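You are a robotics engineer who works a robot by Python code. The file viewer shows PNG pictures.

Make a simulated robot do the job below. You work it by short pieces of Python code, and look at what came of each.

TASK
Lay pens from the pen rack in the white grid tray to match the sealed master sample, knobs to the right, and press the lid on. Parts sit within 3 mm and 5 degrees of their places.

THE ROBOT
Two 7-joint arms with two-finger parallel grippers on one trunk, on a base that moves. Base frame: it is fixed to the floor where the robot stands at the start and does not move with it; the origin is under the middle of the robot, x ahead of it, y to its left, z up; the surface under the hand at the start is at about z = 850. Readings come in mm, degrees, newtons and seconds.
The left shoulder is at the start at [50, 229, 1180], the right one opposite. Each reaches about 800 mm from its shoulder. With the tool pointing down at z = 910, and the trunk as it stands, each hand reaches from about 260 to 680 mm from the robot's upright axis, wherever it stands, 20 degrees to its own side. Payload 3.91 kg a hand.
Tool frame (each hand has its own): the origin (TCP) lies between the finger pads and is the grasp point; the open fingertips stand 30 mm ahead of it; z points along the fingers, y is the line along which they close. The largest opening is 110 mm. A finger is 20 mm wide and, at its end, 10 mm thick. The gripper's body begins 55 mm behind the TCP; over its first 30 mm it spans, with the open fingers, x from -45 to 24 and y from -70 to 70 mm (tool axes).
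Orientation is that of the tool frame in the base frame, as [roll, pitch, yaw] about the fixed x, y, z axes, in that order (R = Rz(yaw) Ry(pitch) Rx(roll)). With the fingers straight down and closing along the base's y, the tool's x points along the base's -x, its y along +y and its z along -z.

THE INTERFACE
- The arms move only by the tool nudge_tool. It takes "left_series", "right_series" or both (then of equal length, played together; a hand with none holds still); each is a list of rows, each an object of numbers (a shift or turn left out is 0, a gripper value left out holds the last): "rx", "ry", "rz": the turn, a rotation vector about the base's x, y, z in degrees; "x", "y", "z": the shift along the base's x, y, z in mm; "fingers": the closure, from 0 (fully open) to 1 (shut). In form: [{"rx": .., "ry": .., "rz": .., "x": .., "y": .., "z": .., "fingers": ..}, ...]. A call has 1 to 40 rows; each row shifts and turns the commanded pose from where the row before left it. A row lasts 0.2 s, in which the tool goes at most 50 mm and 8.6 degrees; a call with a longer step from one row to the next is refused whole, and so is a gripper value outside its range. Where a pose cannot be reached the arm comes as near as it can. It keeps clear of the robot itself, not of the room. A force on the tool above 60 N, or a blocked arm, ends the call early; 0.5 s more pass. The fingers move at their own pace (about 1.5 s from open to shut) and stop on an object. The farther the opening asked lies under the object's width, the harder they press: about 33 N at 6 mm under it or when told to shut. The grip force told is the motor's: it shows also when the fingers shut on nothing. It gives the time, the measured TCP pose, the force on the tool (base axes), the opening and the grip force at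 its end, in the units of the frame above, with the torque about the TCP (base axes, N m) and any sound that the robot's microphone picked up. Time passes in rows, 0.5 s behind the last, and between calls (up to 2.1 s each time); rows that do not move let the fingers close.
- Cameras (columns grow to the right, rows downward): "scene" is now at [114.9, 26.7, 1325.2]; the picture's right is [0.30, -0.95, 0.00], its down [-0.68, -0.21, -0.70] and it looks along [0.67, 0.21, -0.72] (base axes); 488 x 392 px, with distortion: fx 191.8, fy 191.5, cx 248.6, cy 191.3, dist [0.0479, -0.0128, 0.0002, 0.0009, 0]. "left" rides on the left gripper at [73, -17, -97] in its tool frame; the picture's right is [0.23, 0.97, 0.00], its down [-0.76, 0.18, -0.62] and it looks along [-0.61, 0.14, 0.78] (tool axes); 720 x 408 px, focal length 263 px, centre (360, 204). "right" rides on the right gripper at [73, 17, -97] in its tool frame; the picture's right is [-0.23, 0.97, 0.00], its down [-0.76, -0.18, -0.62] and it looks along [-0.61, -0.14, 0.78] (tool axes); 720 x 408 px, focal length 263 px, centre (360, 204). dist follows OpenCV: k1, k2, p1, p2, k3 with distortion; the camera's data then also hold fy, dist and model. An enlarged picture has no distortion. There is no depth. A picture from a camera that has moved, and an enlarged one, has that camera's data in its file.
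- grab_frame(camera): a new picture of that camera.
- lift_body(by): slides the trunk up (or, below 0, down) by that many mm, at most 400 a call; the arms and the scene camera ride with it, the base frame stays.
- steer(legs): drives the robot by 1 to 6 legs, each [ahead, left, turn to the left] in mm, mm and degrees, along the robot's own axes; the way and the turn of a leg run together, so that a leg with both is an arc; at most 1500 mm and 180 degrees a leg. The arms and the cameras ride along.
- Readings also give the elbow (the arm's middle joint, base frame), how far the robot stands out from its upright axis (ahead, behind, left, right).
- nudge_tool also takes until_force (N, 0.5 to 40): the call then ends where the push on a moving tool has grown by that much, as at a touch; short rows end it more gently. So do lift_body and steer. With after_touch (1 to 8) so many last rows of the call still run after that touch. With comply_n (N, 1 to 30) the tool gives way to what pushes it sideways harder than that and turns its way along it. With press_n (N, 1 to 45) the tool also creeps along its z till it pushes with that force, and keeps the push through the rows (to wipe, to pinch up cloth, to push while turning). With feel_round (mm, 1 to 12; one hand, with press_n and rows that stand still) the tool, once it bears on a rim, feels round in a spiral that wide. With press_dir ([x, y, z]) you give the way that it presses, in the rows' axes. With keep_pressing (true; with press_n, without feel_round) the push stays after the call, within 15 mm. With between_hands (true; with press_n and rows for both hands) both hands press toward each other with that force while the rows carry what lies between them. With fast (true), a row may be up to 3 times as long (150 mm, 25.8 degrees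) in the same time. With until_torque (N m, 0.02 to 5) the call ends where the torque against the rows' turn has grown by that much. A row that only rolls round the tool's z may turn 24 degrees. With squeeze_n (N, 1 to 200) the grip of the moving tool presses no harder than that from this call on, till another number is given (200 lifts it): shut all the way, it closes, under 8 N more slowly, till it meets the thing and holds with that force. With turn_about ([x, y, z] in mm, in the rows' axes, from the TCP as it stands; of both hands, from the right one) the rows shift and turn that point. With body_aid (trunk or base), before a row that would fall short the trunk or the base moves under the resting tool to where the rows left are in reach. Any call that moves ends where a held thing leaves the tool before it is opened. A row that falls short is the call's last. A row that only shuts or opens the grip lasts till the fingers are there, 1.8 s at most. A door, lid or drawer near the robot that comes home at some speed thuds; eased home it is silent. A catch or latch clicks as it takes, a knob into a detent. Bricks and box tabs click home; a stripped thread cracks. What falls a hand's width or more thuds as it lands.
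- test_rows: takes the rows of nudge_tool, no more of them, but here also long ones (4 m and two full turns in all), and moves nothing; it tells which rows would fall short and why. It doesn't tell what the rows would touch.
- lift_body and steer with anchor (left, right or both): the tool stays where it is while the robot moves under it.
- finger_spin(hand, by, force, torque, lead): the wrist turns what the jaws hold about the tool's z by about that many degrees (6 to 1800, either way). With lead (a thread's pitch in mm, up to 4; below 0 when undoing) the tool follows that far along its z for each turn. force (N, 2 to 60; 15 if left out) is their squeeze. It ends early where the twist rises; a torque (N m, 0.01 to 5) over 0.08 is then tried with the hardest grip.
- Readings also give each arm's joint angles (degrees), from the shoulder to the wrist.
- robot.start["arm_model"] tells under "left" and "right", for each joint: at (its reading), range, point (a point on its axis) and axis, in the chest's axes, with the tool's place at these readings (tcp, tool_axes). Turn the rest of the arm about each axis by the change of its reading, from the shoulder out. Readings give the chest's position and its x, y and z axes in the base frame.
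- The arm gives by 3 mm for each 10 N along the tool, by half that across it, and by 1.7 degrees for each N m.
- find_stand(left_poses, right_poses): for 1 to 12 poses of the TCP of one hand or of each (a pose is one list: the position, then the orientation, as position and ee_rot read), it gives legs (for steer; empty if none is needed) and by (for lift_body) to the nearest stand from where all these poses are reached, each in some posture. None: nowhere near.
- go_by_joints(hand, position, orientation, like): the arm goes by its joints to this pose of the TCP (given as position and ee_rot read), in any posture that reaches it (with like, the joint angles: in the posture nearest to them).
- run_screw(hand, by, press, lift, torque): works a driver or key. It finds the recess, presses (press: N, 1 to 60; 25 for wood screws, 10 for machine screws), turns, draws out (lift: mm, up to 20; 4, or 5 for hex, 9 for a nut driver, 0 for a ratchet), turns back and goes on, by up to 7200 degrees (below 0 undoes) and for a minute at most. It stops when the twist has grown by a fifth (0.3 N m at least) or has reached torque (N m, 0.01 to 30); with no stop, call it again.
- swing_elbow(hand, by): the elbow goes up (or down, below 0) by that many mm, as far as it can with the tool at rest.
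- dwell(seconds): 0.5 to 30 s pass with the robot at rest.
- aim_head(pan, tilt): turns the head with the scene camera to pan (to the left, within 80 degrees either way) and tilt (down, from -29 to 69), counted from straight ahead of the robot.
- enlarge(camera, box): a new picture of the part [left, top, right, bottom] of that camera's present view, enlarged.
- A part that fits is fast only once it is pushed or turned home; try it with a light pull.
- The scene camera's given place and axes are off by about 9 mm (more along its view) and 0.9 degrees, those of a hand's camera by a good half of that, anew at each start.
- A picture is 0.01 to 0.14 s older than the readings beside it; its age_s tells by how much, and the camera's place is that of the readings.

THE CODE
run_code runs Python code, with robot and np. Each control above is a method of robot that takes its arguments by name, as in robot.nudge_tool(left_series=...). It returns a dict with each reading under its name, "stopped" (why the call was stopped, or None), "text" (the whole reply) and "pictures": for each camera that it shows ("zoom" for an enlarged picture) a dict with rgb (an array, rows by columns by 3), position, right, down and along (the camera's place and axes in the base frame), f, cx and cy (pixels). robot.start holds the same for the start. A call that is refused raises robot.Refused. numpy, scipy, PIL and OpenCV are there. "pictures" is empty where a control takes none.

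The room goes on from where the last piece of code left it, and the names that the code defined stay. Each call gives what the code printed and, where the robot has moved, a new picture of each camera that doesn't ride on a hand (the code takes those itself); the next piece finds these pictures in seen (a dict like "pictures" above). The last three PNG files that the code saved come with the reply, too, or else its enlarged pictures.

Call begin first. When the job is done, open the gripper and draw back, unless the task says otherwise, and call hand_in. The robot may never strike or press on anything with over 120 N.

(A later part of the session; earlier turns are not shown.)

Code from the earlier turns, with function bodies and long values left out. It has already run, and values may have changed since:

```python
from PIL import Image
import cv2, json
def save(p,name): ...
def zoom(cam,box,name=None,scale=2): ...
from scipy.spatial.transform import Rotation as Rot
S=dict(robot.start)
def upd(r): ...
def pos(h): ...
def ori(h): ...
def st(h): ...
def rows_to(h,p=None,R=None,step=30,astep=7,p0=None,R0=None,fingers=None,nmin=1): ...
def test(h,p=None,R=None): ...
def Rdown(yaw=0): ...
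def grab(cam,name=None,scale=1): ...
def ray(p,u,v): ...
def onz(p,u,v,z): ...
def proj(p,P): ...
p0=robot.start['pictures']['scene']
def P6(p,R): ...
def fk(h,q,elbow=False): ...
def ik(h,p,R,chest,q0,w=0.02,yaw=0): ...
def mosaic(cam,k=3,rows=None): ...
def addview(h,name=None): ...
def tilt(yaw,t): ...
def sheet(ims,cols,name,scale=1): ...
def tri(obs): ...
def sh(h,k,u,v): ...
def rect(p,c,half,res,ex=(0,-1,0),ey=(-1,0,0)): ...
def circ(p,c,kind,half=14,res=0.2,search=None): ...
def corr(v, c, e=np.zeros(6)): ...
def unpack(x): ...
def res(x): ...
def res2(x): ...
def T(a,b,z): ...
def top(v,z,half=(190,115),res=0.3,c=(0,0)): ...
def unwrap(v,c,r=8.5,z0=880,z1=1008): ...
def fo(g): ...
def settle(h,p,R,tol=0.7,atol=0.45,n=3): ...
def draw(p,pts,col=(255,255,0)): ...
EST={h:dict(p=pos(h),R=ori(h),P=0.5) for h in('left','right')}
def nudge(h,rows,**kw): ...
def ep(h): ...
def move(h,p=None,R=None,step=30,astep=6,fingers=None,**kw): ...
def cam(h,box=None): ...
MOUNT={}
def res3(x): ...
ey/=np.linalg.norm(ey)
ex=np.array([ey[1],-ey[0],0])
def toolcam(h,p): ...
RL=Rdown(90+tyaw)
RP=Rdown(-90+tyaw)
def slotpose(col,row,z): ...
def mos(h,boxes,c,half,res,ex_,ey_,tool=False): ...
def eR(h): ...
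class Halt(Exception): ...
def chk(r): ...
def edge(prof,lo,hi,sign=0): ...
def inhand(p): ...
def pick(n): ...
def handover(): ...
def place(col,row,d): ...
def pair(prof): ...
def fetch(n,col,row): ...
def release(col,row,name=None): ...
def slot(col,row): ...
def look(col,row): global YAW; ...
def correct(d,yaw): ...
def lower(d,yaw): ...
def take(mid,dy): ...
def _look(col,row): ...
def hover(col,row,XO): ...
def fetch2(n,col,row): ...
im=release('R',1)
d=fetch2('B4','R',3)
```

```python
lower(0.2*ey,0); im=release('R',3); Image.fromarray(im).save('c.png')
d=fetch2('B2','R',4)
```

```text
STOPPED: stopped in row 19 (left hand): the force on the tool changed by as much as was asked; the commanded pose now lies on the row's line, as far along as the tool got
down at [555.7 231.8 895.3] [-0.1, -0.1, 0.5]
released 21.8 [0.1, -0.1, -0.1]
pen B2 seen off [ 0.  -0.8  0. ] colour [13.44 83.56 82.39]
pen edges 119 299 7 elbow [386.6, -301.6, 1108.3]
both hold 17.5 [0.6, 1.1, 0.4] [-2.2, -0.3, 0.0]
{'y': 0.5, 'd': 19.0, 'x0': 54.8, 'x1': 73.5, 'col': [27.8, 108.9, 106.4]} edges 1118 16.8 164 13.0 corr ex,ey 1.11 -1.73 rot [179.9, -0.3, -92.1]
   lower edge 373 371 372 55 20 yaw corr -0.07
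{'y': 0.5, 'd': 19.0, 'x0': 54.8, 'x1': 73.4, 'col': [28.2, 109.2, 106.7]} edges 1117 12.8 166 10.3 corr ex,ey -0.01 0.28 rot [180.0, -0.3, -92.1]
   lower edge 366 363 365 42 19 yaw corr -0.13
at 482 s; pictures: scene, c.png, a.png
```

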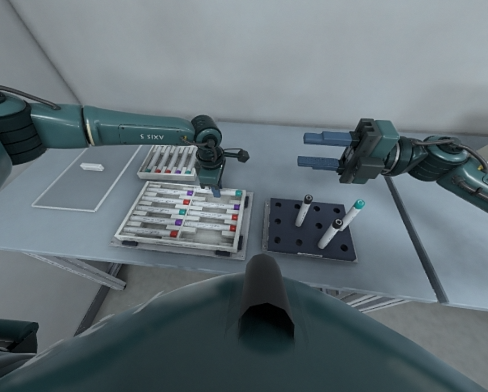

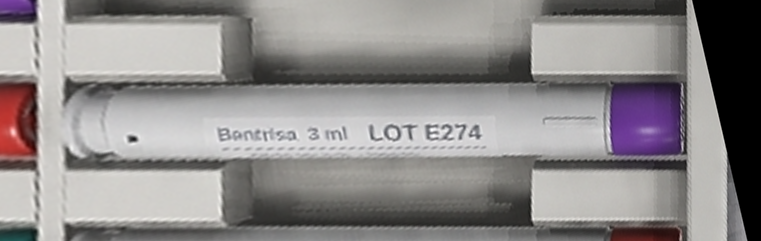

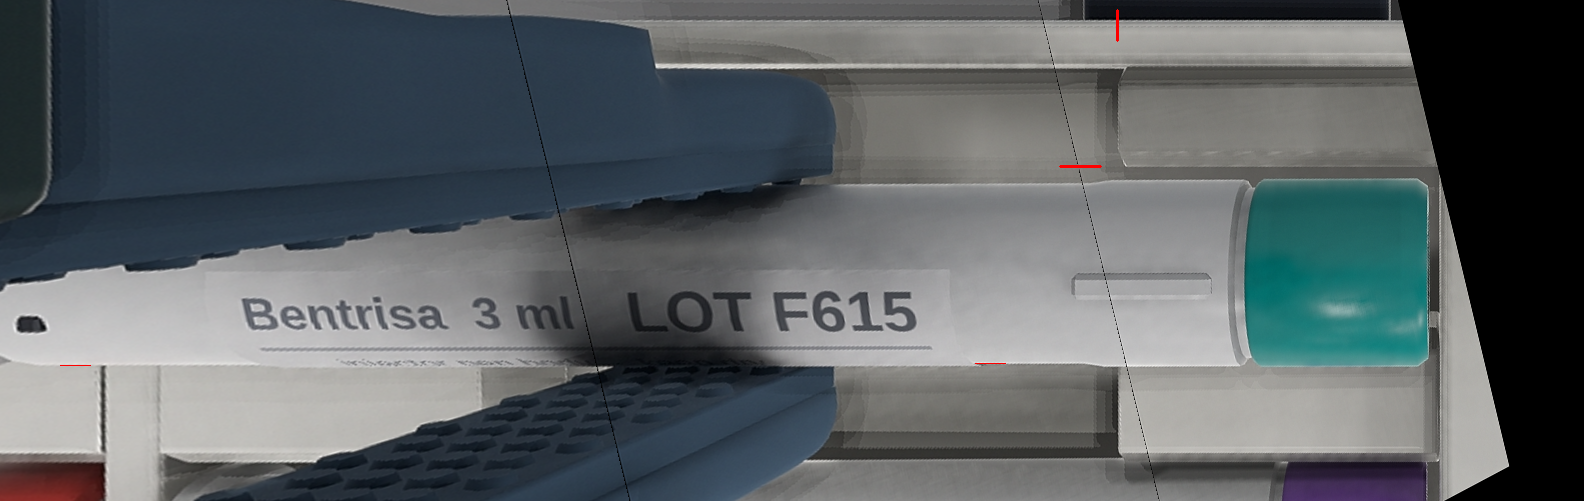

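```python
lower(d+0.2*ey,0); im=release('R',4); Image.fromarray(im).save('c.png')
d=fetch2('M4','R',0)
```

```text
STOPPED: stopped in row 19 (left hand): the force on the tool changed by as much as was asked; the commanded pose now lies on the row's line, as far along as the tool got
down at [592.8 230.  895.5] [-0.2, 0.5, 0.7]
released 21.6 [-1.1, -0.6, -0.2]
pen M4 seen off [-0.4 -1.2  0. ] colour [27.81 95.75 94.89]
pen edges 100 281 10 elbow [388.4, -305.4, 1116.0]
both hold 17.5 [-0.3, 0.1, 0.4] [0.2, -0.4, -0.8]
{'y': 0.3, 'd': 18.7, 'x0': 56.9, 'x1': 75.4, 'col': [23.6, 105.4, 102.9]} edges 1117 30.9 168 21.5 corr ex,ey 0.26 0.39 rot [-179.8, -0.1, -92.3]
   lower edge 367 365 365 59 38 yaw corr 0.0
at 528 s; pictures: scene, c.png, a.png
```

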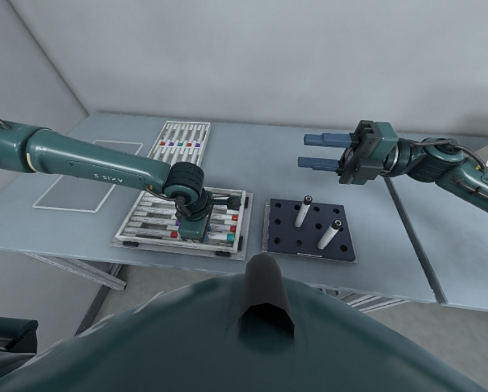

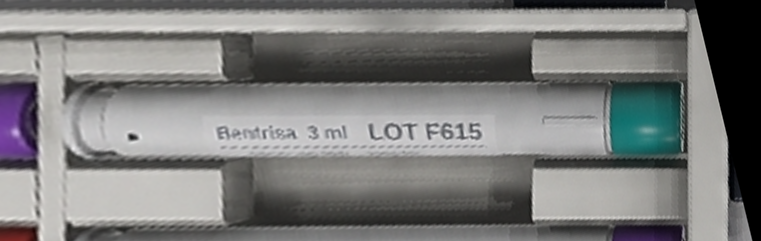

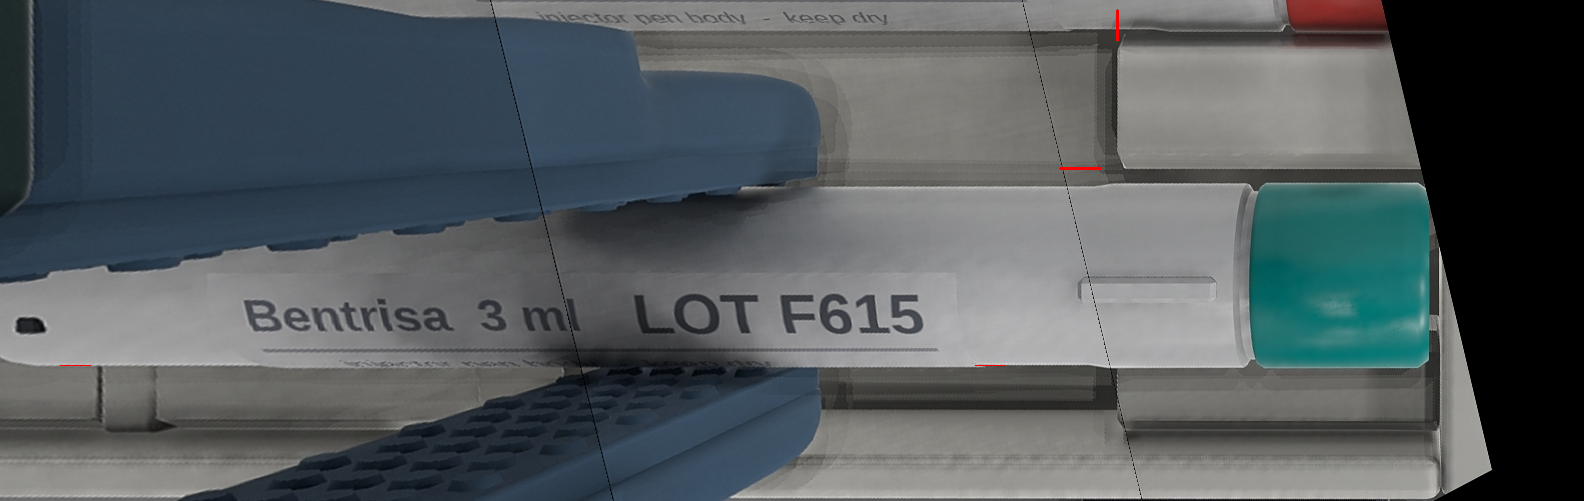

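```python
lower(d+0.1*ey,0); im=release('R',0)
chk(move('right',[480,-130,1180],RP)); st('right')
def mview(h):
    nudge(h,[{'x':0}]*2)
    p=mosaic(h,3,2); tp,tR=ep(h),eR(h); M=MOUNT[h]
    p['position']=tp+tR.apply(M['position'])
    for k in('right','down','along'): p[k]=tR.apply(M[k])
    p['tp']=tp;p['tR']=tR; return p
chk(move('left',[560,330,1110],tilt(0,25),fingers=0)); nudge('left',[{'x':0}]*4); st('left')
v1=mview('left'); Image.fromarray(top(v1,874,res=0.3)).save('a.png')
zoom('scene',[100,110,265,260],'c.png')
```

```text
STOPPED: stopped in row 19 (left hand): the force on the tool changed by as much as was asked; the commanded pose now lies on the row's line, as far along as the tool got
down at [446.9 236.4 896.5] [-0.2, 0.2, 0.9]
released 21.3 [0.2, 0.0, 0.2]
right pos [ 481.8 -131.9 1179.5] rot [-179.7    0.1   87.8] F [ 1.  -0.3 -0.3] gap 41.6 gf 0.1 q [102.7  57.  -77.3 117.6 -72.2 107.4 -23.7] stop None
left pos [ 560.8  327.9 1108.4] rot [-179.9  -24.7 -179.7] F [-0.6  0.5  0.4] gap 109.8 gf 0.0 q [ 103.4   40.5 -101.1   83.6  -62.6  106.8 -135.3] stop None
at 549 s; pictures: scene, a.png, c.png
```

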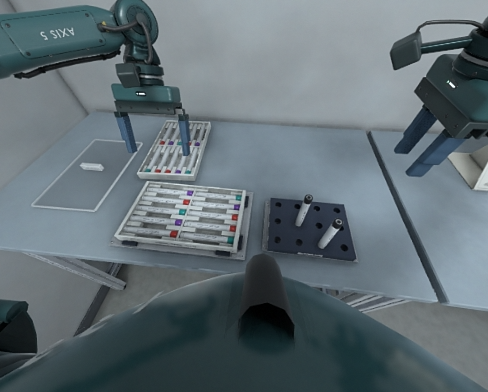

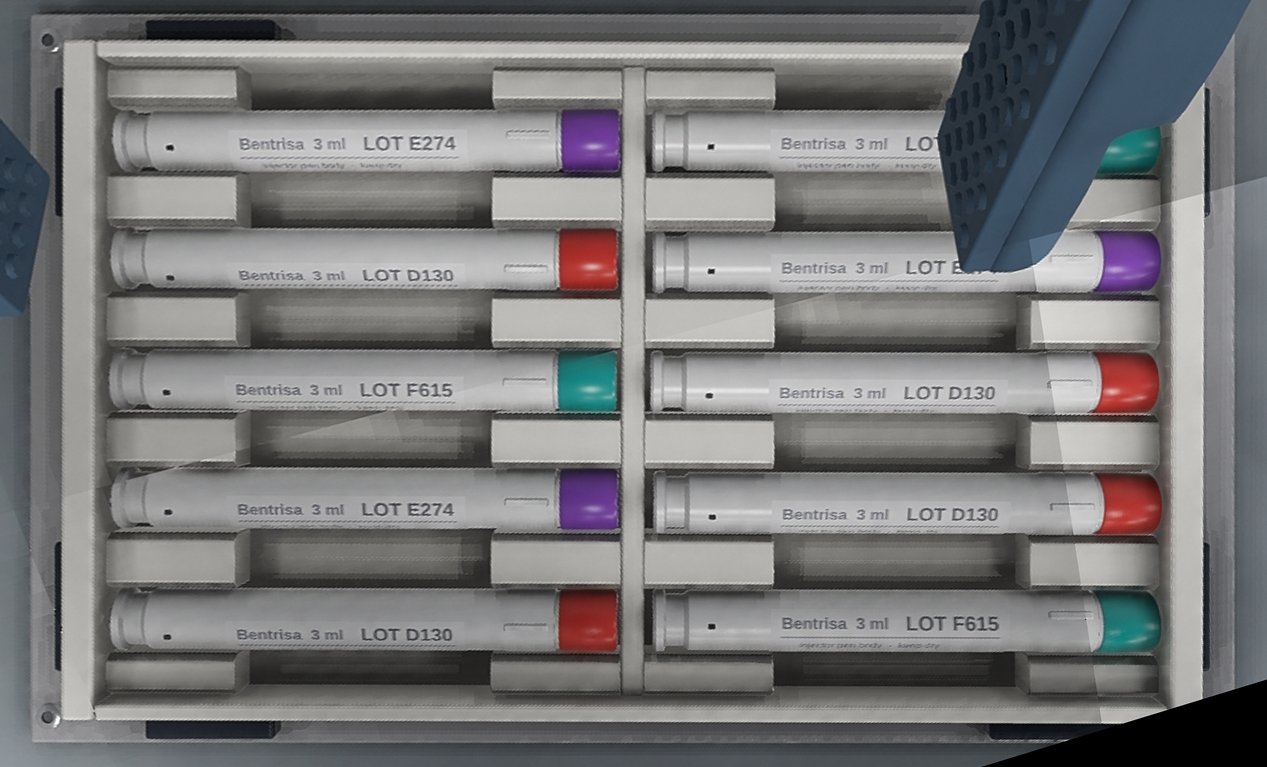

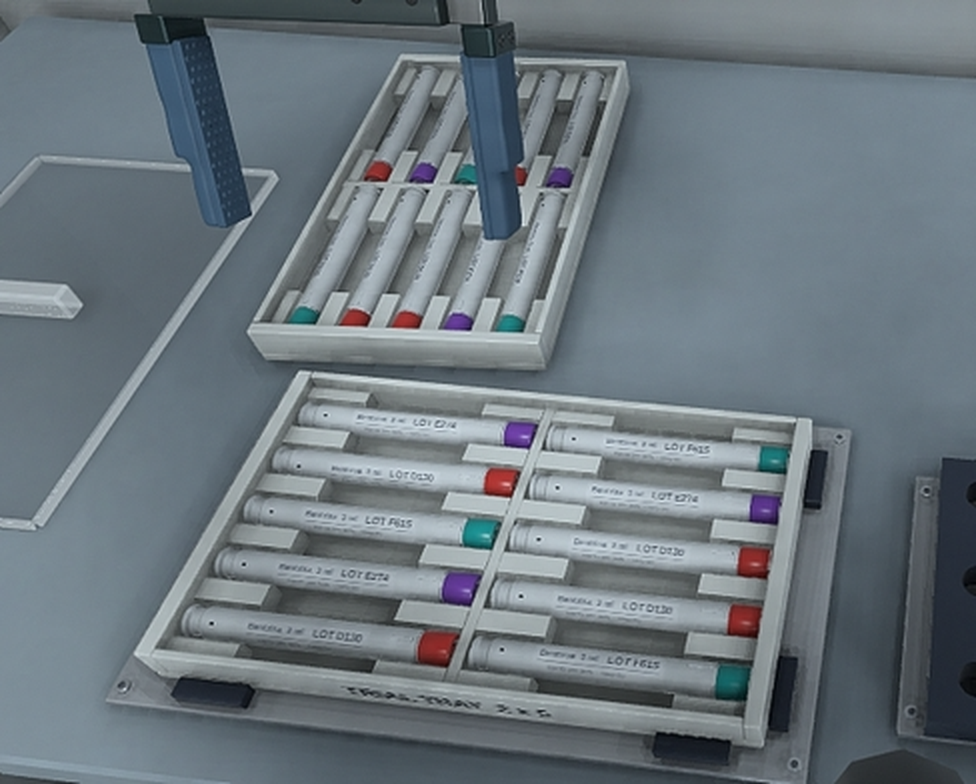

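```python
print('wall foot',onz(p0,110,272,0),onz(p0,85,305,0),'table corners',onz(p0,22,179,853),onz(p0,150,107,853))
ps=robot.grab_frame(camera='scene')['pictures']['scene']
print('handle',onz(ps,92,166,875),'corners',[onz(ps,u,v,858) for u,v in [(32,206),(96,211),(143,143),(83,139)]])
for y in (250,300,350):
    ch=np.array([113,y,1230.]); print(y)
    for p,yaw in [((670,690,895),88),((670,690,980),88),((521,314,920),178),((521,314,920),-2),((521,314,980),178)]: print('  ',p,yaw,*ik('left',p,Rdown(yaw),ch,np.array([90,40,-100,110,-80,80,yaw-110.])))
chk(move('left',[520,400,1120],RL))
```

```text
wall foot [ 347.66 1075.73    0.  ] [ 149.27 1063.81    0.  ] table corners [375.09 945.37 853.  ] [1042.17  920.22  853.  ]
handle [671.04 702.66 875.  ] corners [array([504.18, 800.17, 858.  ]), array([502.49, 599.6 , 858.  ]), array([833.49, 598.01, 858.  ]), array([833.68, 849.03, 858.  ])]
250
   (670, 690, 895) 88 [ 73.71  46.85 -89.28  50.94 -91.65  74.31 -87.75] 0.002982720036641692 [ 380.61  691.48 1166.73]
   (670, 690, 980) 88 [ 86.2   50.99 -95.7   58.24 -87.48  81.38 -84.81] 0.0063911356693298425 [ 373.04  707.33 1214.12]
   (521, 314, 920) 178 [  80.74   25.88 -101.07  102.76 -101.72   77.29   77.  ] 0.004162440383655618 [ 446.13  596.65 1180.03]
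   (521, 314, 920) -2 [  80.96   25.86 -101.32  102.77 -101.58   77.09 -102.96] 0.0036770865579584494 [ 446.36  596.52 1181.  ]
   (521, 314, 980) 178 [  90.75   26.5  -101.89  106.1   -92.59   78.71   77.78] 0.004208045800613778 [ 449.2   599.8  1229.67]
300
   (670, 690, 895) 88 [ 74.26  45.83 -90.43  58.71 -93.38  74.29 -78.61] 0.002872267206212088 [ 384.71  737.4  1167.41]
   (670, 690, 980) 88 [ 86.83  49.44 -96.45  65.28 -88.16  81.09 -76.19] 0.006058424869218422 [ 379.24  751.58 1215.85]
   (521, 314, 920) 178 [  81.24   16.88 -101.54   96.93 -100.26   77.18   80.06] 0.004262869954649365 [ 461.23  600.21 1180.07]
   (521, 314, 920) -2 [  81.39   16.86 -101.72   96.93 -100.14   77.04  -99.92] 0.003944807472916463 [ 461.36  600.12 1180.77]
   (521, 314, 980) 178 [  91.04   17.38 -102.04  100.24  -91.12   78.28   80.87] 0.00432972574816885 [ 464.73  602.91 1231.37]
350
   (670, 690, 895) 88 [ 74.89  43.26 -91.6   63.88 -94.76  74.44 -70.58] 0.0028943185359873295 [ 394.06  776.88 1167.09]
   (670, 690, 980) 88 [ 87.39  46.51 -97.18  70.09 -88.6   80.86 -68.42] 0.005823255330410686 [ 390.43  790.22 1217.21]
   (521, 314, 920) 178 [  80.98    7.91 -101.25   89.54  -99.05   77.57   81.5 ] 0.005906928911070587 [ 468.33  602.18 1177.66]
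   (521, 314, 920) -2 [  81.09    7.89 -101.38   89.55  -98.94   77.46  -98.48] 0.00578015634103719 [ 468.42  602.13 1178.19]
   (521, 314, 980) 178 [  90.72    8.36 -101.6    92.87  -89.86   78.48   82.43] 0.006026715193996315 [ 472.59  604.64 1229.92]
at 553 s; pictures: scene
```

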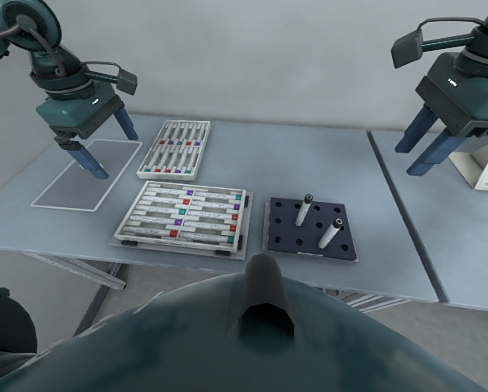

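```python
r=upd(robot.steer(legs=[[0,190,0]])); print(r['stopped'],S['robot x, y, heading'],S['stands out'])
for h in EST: EST[h].update(p=pos(h),P=0.5)
upd(robot.aim_head(pan=20,tilt=48))
LV=[]
chk(move('left',[660,640,1070],Rdown(88))); st('left'); LV.append(mview('left'))
chk(move('left',[570,690,1080],Rdown(0))); st('left'); LV.append(mview('left'))
chk(move('left',[660,720,1070],tilt(88,25))); st('left'); LV.append(mview('left'))
sheet([rect(v,[670,695,858],(190,120),0.45,ex=(1,0,0),ey=(0,-1,0)) for v in LV],2,'a.png')
```

```text
None [109.7, 296.1, -0.2] [480.0, 295.0, 568.0, 543.0]
left pos [ 658.3  639.6 1067.6] rot [180.    0.1 -92.1] F [-0.1 -0.6 -0.7] gap 109.8 gf 0.2 q [ 105.4   48.3 -109.9   73.2  -77.8   85.3  -69.4] stop None
left pos [ 570.3  690.7 1081.3] rot [ 179.7   -0.2 -179.9] F [ 0.  -0.1  0.5] gap 109.8 gf 0.0 q [ 108.8   67.9 -106.3   93.8  -83.    91.  -154.8] stop None
left pos [ 659.9  719.7 1070. ] rot [-179.8  -25.2  -92. ] F [-0.7 -0.3 -0.1] gap 109.8 gf 0.0 q [  97.5   52.1 -104.1   47.1  -56.1   90.5  -98.1] stop None
at 567 s; pictures: scene, a.png
```

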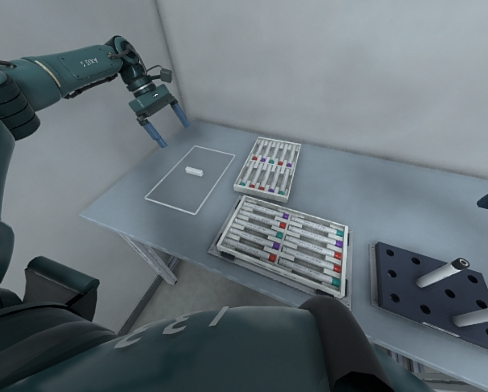

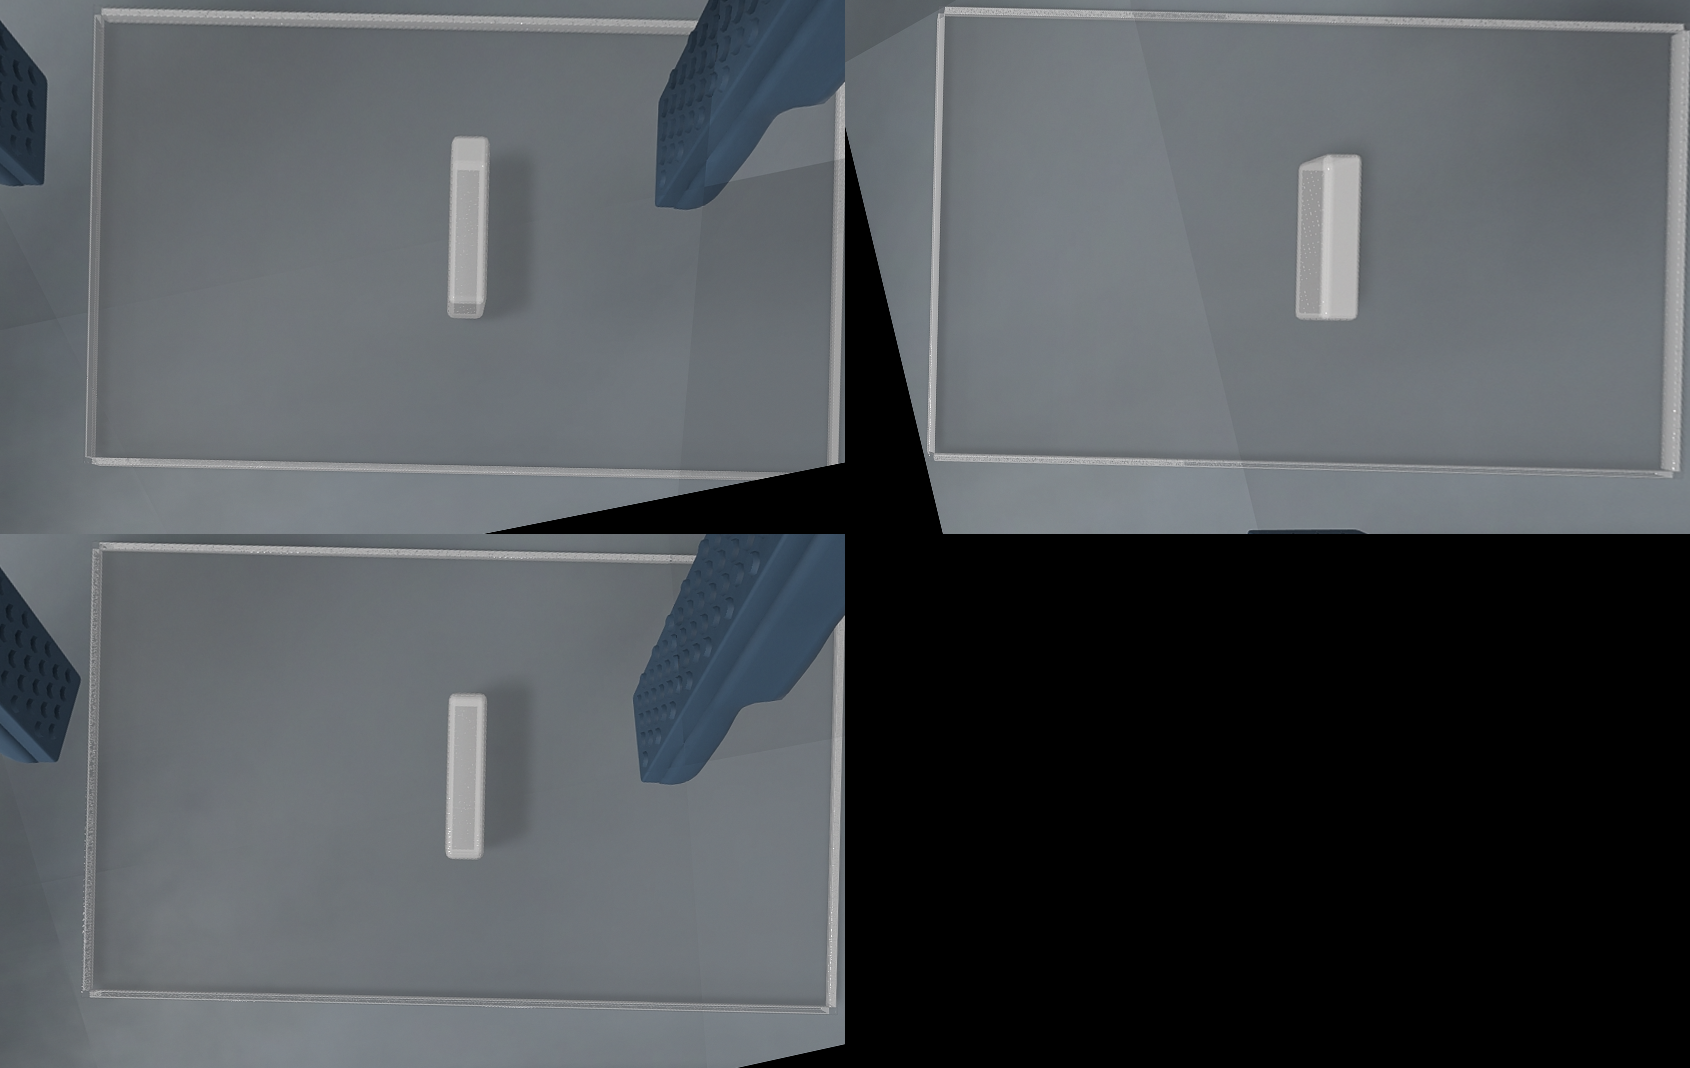

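```python
lyaw=-1.2; lx=Rot.from_euler('z',lyaw,degrees=True).apply([1,0,0]); ly=np.array([-lx[1],lx[0],0]); lc=np.array([689.5,705.2,0])
ims=[]
for v in LV:
    for a,b in [(-166,100),(-166,-100),(166,-100),(166,100),(0,30),(0,-30)]:
        ims.append(rect(v,lc+a*lx+b*ly+[0,0,860 if a else 879],15,0.12,ex=lx,ey=-ly))
    print(v['position'])
for im in ims: im[125,::6]=(255,0,0); im[::6,125]=(255,0,0)
sheet(ims,6,'a.png')
zoom('scene',[135,140,245,225],'c.png')
```

```text
[ 673.44  563.83 1164.17]
[ 495.5   672.26 1176.5 ]
[ 675.75  691.95 1188.59]
at 567 s; pictures: a.png, c.png
```

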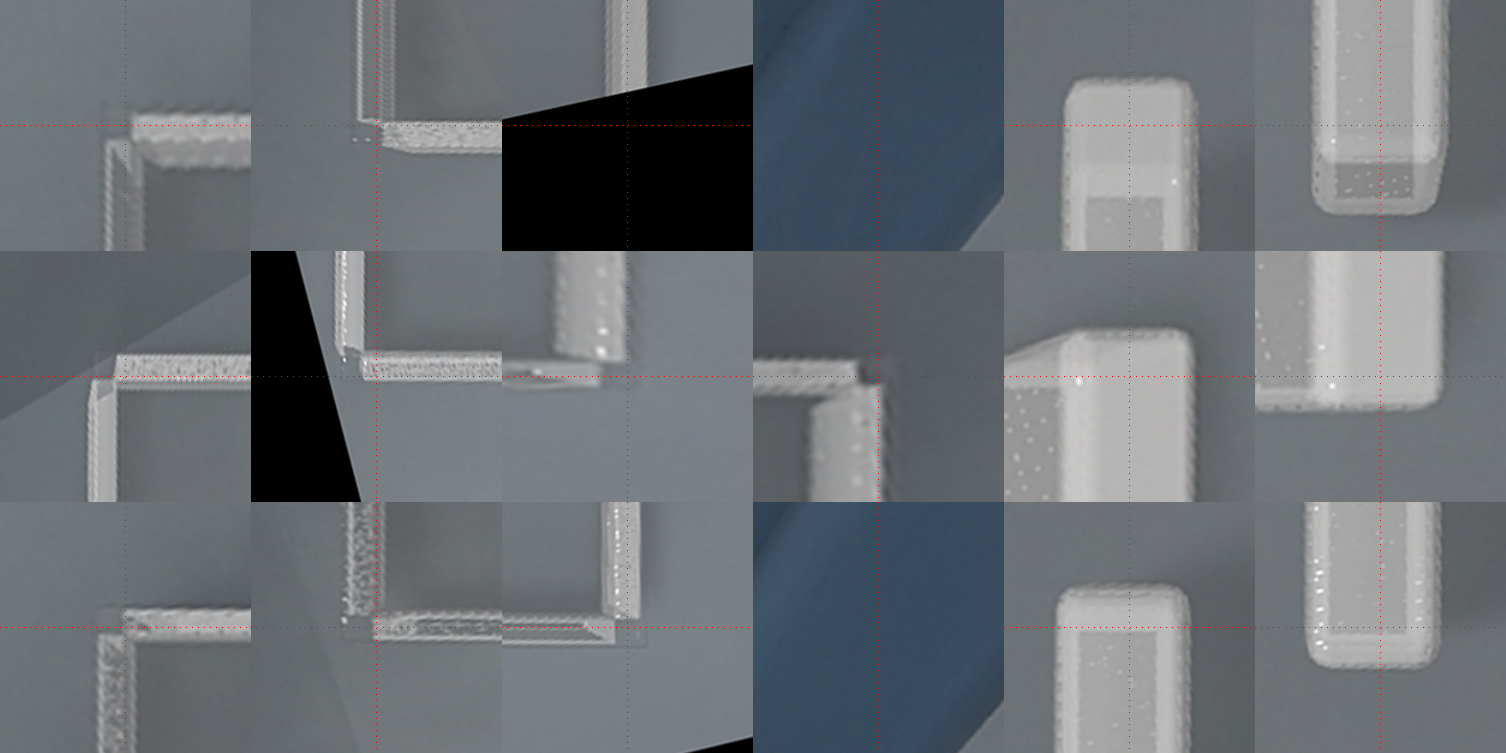

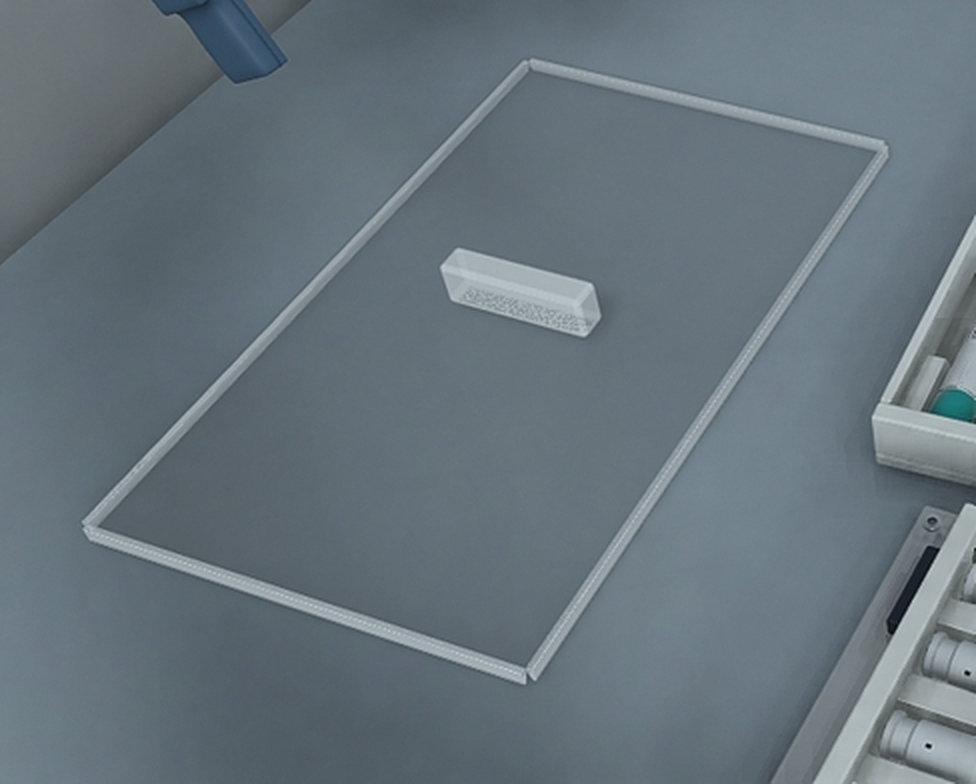

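```python
Rlid=Rdown(90+lyaw)
chk(move('left',[689.0,705.6,1000],Rlid,fingers=fo(36))); chk(move('left',[689.0,705.6,925],Rlid,step=15)); nudge('left',[{'x':0}]*2); st('left')
B=[cam('left',b) for b in ([240,0,480,136],[240,130,480,266])]
a=mos('left',B,[0,0,ep('left')[2]-879.3],(60,25),0.1,(1,0,0),(0,1,0),tool=True)
a[250,::6]=(255,0,0); a[::6,600]=(255,0,0); Image.fromarray(a).save('a.png')
```

```text
left pos [688.8 706.3 925. ] rot [179.9  -0.2 -91.2] F [-0.5  0.  -0.1] gap 35.7 gf 0.1 q [  87.2   41.6 -113.6   48.6  -73.9   69.8  -86.5] stop None
at 571 s; pictures: scene, a.png
```

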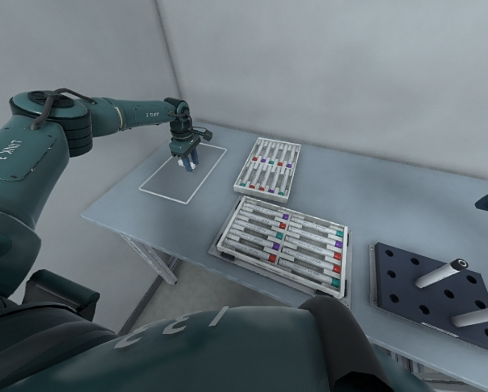

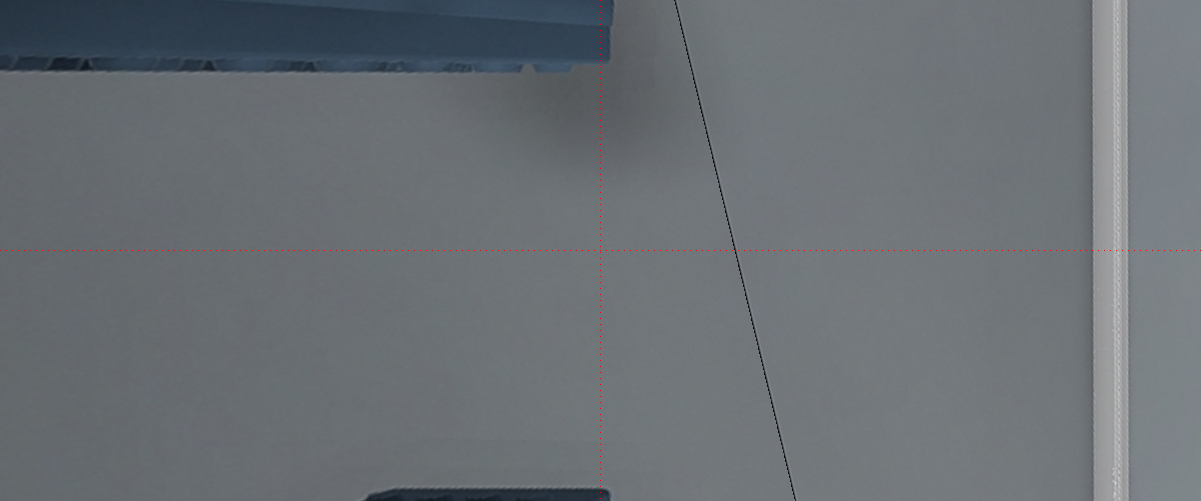

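```python
print(S['text'])
zoom('scene',[125,105,255,225],'c.png')
Image.fromarray(cam('left')['rgb']).save('a.png')
```

```text
t: 570.7
left_position: [688.8, 706.3, 925.0]
left_ee_rot: [179.9, -0.2, -91.2]
left_force: [-0.5, 0.0, -0.1]
left_mean force: [0.06, 0.21, -0.04]
left_wrist_torque: [0.01, 0.05, -0.02]
left_finger_gap: 35.7
left_gripper_force: 0.1
left_joint angles: [87.2, 41.6, -113.6, 48.6, -73.9, 69.8, -86.5]
left_elbow: [406.5, 710.3, 1215.0]
right_position: [479.7, 57.7, 1180.1]
right_ee_rot: [-179.6, 0.3, 87.5]
right_force: [-0.6, -0.6, -0.2]
right_mean force: [-0.03, -0.28, -0.21]
right_wrist_torque: [0.01, 0.04, -0.01]
right_finger_gap: 41.6
right_gripper_force: 0.1
right_joint angles: [102.3, 57.2, -77.4, 117.8, -72.5, 107.1, -23.7]
right_elbow: [342.6, -189.0, 1275.8]
left joints allow a turn about the tool's z of: [80.0, -260.0]
trunk travel left (down, up): [-454.0, 49.0]
robot x, y, heading: [109.7, 296.3, -0.2]
stands out: [634.0, 295.0, 489.0, 544.0]
chest position: [110.9, 290.6, 1233.7]
chest axes: [[1.0, -0.0029, 0.0], [0.0029, 1.0, 0.0], [0.0, 0.0, 1.0]]
head pan, tilt: [19.9, 48.0]
at 571 s; pictures: c.png, a.png
```

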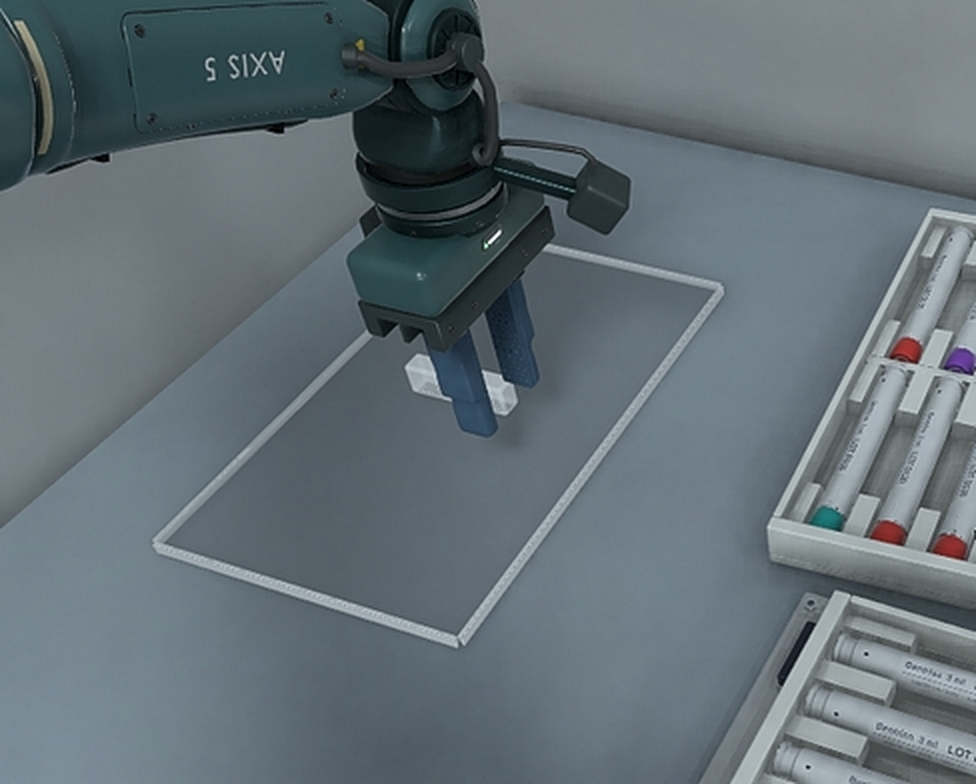

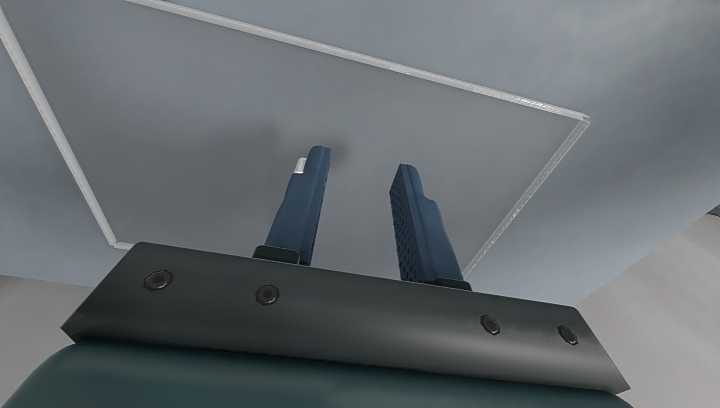

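```python
chk(move('left',[689,706,1050],Rlid,step=20,fingers=0)); nudge('left',[{'x':0}]*3)
v=mview('left')
a=rect(v,[720,755,860],(190,120),0.3,ex=(1,0,0),ey=(0,-1,0)); a[400,::6]=(255,0,0); a[::6,633]=(255,0,0)
Image.fromarray(a).save('a.png'); print(v['position'])
```

```text
[ 704.4   630.7  1145.76]
at 574 s; pictures: scene, a.png
```

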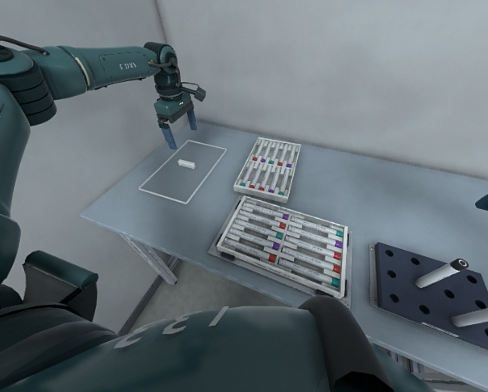

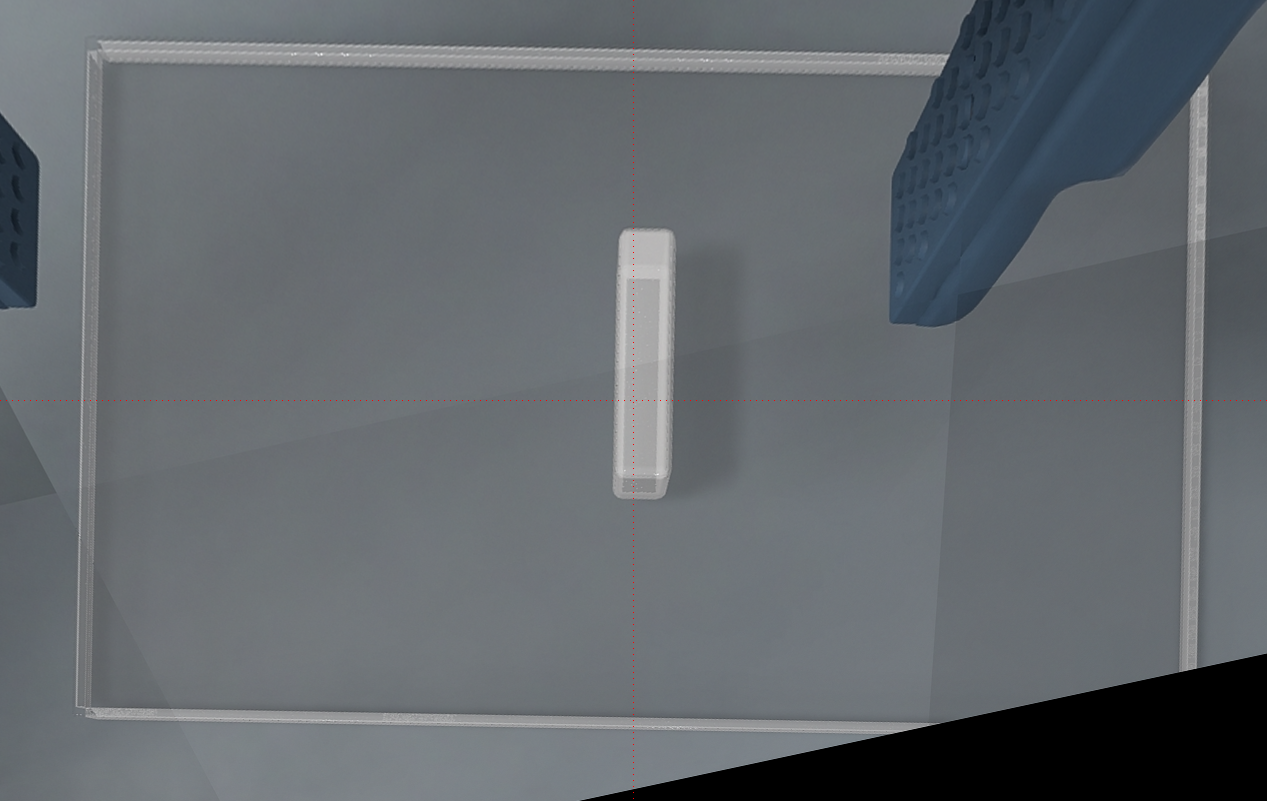

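```python
lyaw=-1.1; Rlid=Rdown(90+lyaw); lc=np.array([722.6,759.6,0])
test('left',lc+[0,0,890],Rlid)
for ch in ([111,291,1233],[111,291,1170],[135,350,1190],[135,380,1190]):
    print(ch)
    for p,yaw in [(lc+[0,0,892],89),(lc+[0,0,980],89),((521,314,915),178),((521,314,915),-2)]: print('  ',p,yaw,*ik('left',p,Rdown(yaw),np.array(ch,float),np.array([90,40,-100,110,-80,80,yaw-110.])))
```

```text
left hand would fall short: row 4 (row 4: the arm is stretched; short by 35.0 mm and 0.0 degrees; the last pose is in reach with the trunk moved by -150.0 mm; with body_aid the robot looks for a place from which the rows are in reach)
[111, 291, 1233]
   [722.6 759.6 892. ] 89 [  74.28   26.4   -84.58    8.23  -90.59   72.94 -109.73] 12.061410985103963 [ 437.34  640.   1157.26]
   [722.6 759.6 980. ] 89 [  83.43   28.33  -88.47   10.88  -89.57   83.56 -108.55] 1.8307885565660726 [ 441.59  649.49 1201.28]
   (521, 314, 915) 178 [  79.93   18.3  -101.37   97.04 -101.55   76.95   79.02] 0.004191555789664371 [ 456.18  598.72 1176.66]
   (521, 314, 915) -2 [  80.11   18.28 -101.58   97.05 -101.41   76.78 -100.95] 0.003807611801784931 [ 456.37  598.6  1177.51]
[111, 291, 1170]
   [722.6 759.6 892. ] 89 [  80.75   27.51  -86.62    9.48  -90.53   80.83 -109.23] 3.7901766673970703 [ 441.68  645.48 1125.55]
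   [722.6 759.6 980. ] 89 [  90.65   30.62  -94.59   15.31  -85.76   89.31 -106.35] 0.42436902428396245 [ 437.95  660.72 1171.62]
   (521, 314, 915) 178 [  90.17   18.92 -101.97  100.77  -92.1    78.26   80.05] 0.004247709262644782 [ 460.62  601.99 1166.79]
   (521, 314, 915) -2 [  90.2    18.93 -102.    100.78  -92.08   78.23  -99.95] 0.004153236599770482 [ 460.61  602.01 1166.93]
[135, 350, 1190]
   [722.6 759.6 892. ] 89 [ 79.53  40.8  -92.21  45.93 -89.41  77.98 -85.77] 0.004525325571439895 [ 428.48  766.43 1144.3 ]
   [722.6 759.6 980. ] 89 [ 91.98  43.49 -99.2   51.2  -83.95  84.8  -83.68] 0.00930468241849689 [ 423.49  777.99 1195.12]
   (521, 314, 915) 178 [  86.85    8.7  -101.96   96.45  -94.58   78.01   86.56] 0.005730892853122538 [ 493.71  606.52 1168.93]
   (521, 314, 915) -2 [  86.9     8.7  -102.02   96.46  -94.54   77.96  -93.44] 0.005622399724590364 [ 493.73  606.53 1169.17]
[135, 380, 1190]
   [722.6 759.6 892. ] 89 [ 79.89  40.21 -92.85  50.6  -90.04  77.84 -80.41] 0.004301358519641227 [ 430.61  793.87 1145.24]
   [722.6 759.6 980. ] 89 [ 92.41  42.61 -99.59  55.45 -84.01  84.46 -78.6 ] 0.008843898652754888 [ 426.44  804.35 1196.9 ]
   (521, 314, 915) 178 [  86.14    3.33 -101.19   91.28  -94.19   78.69   86.75] 0.008767155944436122 [ 494.66  607.39 1165.29]
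   (521, 314, 915) -2 [  86.18    3.33 -101.24   91.29  -94.15   78.65  -93.25] 0.008736617234035095 [ 494.68  607.4  1165.49]
at 574 s; pictures: scene
```

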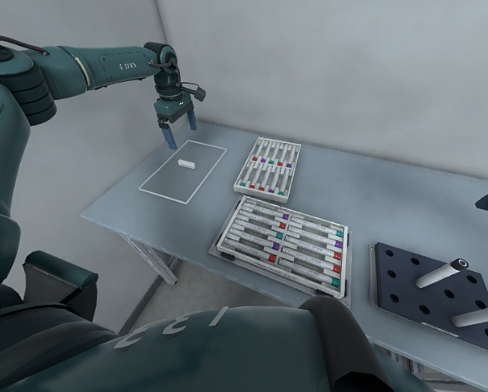

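```python
chk(move('left',[680,650,1050],Rlid,fingers=fo(36)))
r=upd(robot.steer(legs=[[10,110,0]])); print(r['stopped'],S['robot x, y, heading'],S['stands out'])
r=upd(robot.lift_body(by=-30)); print(r['stopped'])
for h in EST: EST[h].update(p=pos(h),P=0.5)
test('left',lc+[0,0,890],Rlid)
chk(move('left',lc+[0,0,1000],Rlid)); chk(move('left',lc+[0,0,925],Rlid,step=15,until_force=4)); nudge('left',[{'x':0}]*2); st('left')
B=[cam('left',b) for b in ([240,0,480,136],[240,130,480,266])]
a=mos('left',B,[0,0,ep('left')[2]-879.3],(60,25),0.1,(1,0,0),(0,1,0),tool=True)
a[250,::6]=(255,0,0); a[::6,600]=(255,0,0); Image.fromarray(a).save('a.png')
```

```text
None [122.2, 400.7, -0.3] [625.0, 295.0, 501.0, 543.0]
None
every row is in reach
left pos [722.6 760.9 924.9] rot [-179.8    0.2  -90.9] F [-0.2  0.6  0. ] gap 35.8 gf 0.1 q [  90.1   35.9 -112.6   48.8  -74.8   73.1  -80.3] stop None
at 583 s; pictures: scene, a.png
```

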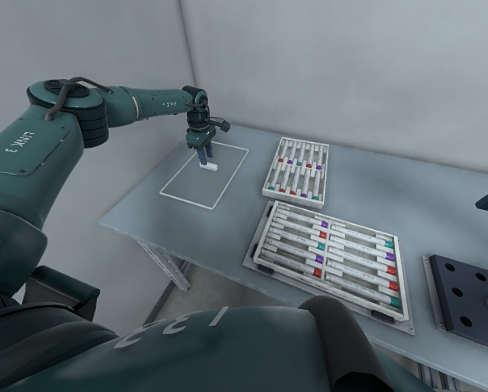

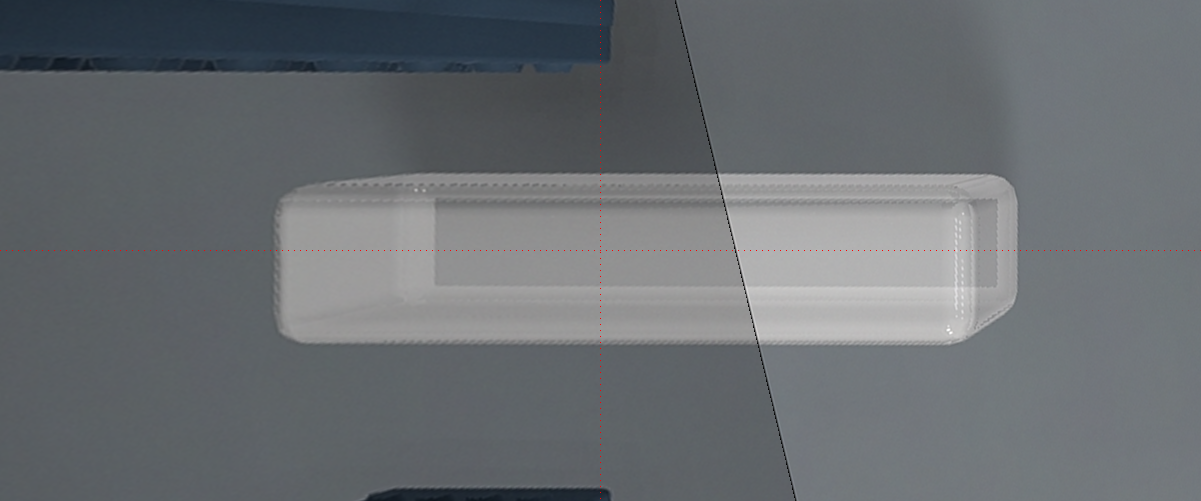

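```python
chk(move('left',ep('left')+eR('left').apply([2.3,1.0,0])*[1,1,0],Rlid)); p0=ep('left')
r=nudge('left',[{'z':-1.5}]*24,until_force=3); st('left')
assert 888<pos('left')[2]<897
ZT=pos('left')[2]
nudge('left',[{'z':0.8},{'z':0}])
nudge('left',[{'fingers':1}]+[{'x':0}]*4,squeeze_n=45); st('left')
assert 12<S['left_finger_gap']<17.5
chk(nudge('left',[{'z':2}]*5+[{'z':5}]*4+[{'z':0}]*4)); st('left'); print(S['left_mean force'],S['left_wrist_torque'])
Image.fromarray(cam('left')['rgb']).save('a.png')
zoom('scene',[145,110,275,225],'c.png')
```

```text
left pos [720.5 758.  889. ] rot [-179.8    0.2  -90.9] F [ 0.4 -0.2 -0.1] gap 35.8 gf 0.1 q [  86.    34.4 -112.4   46.5  -75.1   69.9  -80.8] stop None
left pos [720.7 757.9 889.1] rot [-179.8    0.2  -90.9] F [ 0.2 -0.1  1. ] gap 15.4 gf 32.6 q [  86.    34.4 -112.4   46.5  -75.1   69.9  -80.8] stop None
left pos [721.6 756.9 921.1] rot [-179.8    0.1  -90.9] F [-0.7  1.  -1.4] gap 15.4 gf 32.7 q [  89.5   36.  -112.1   49.4  -75.5   72.7  -79.5] stop None
[-0.11, -0.09, -1.62] [-0.03, -0.01, 0.0]
at 593 s; pictures: scene, a.png, c.png
```

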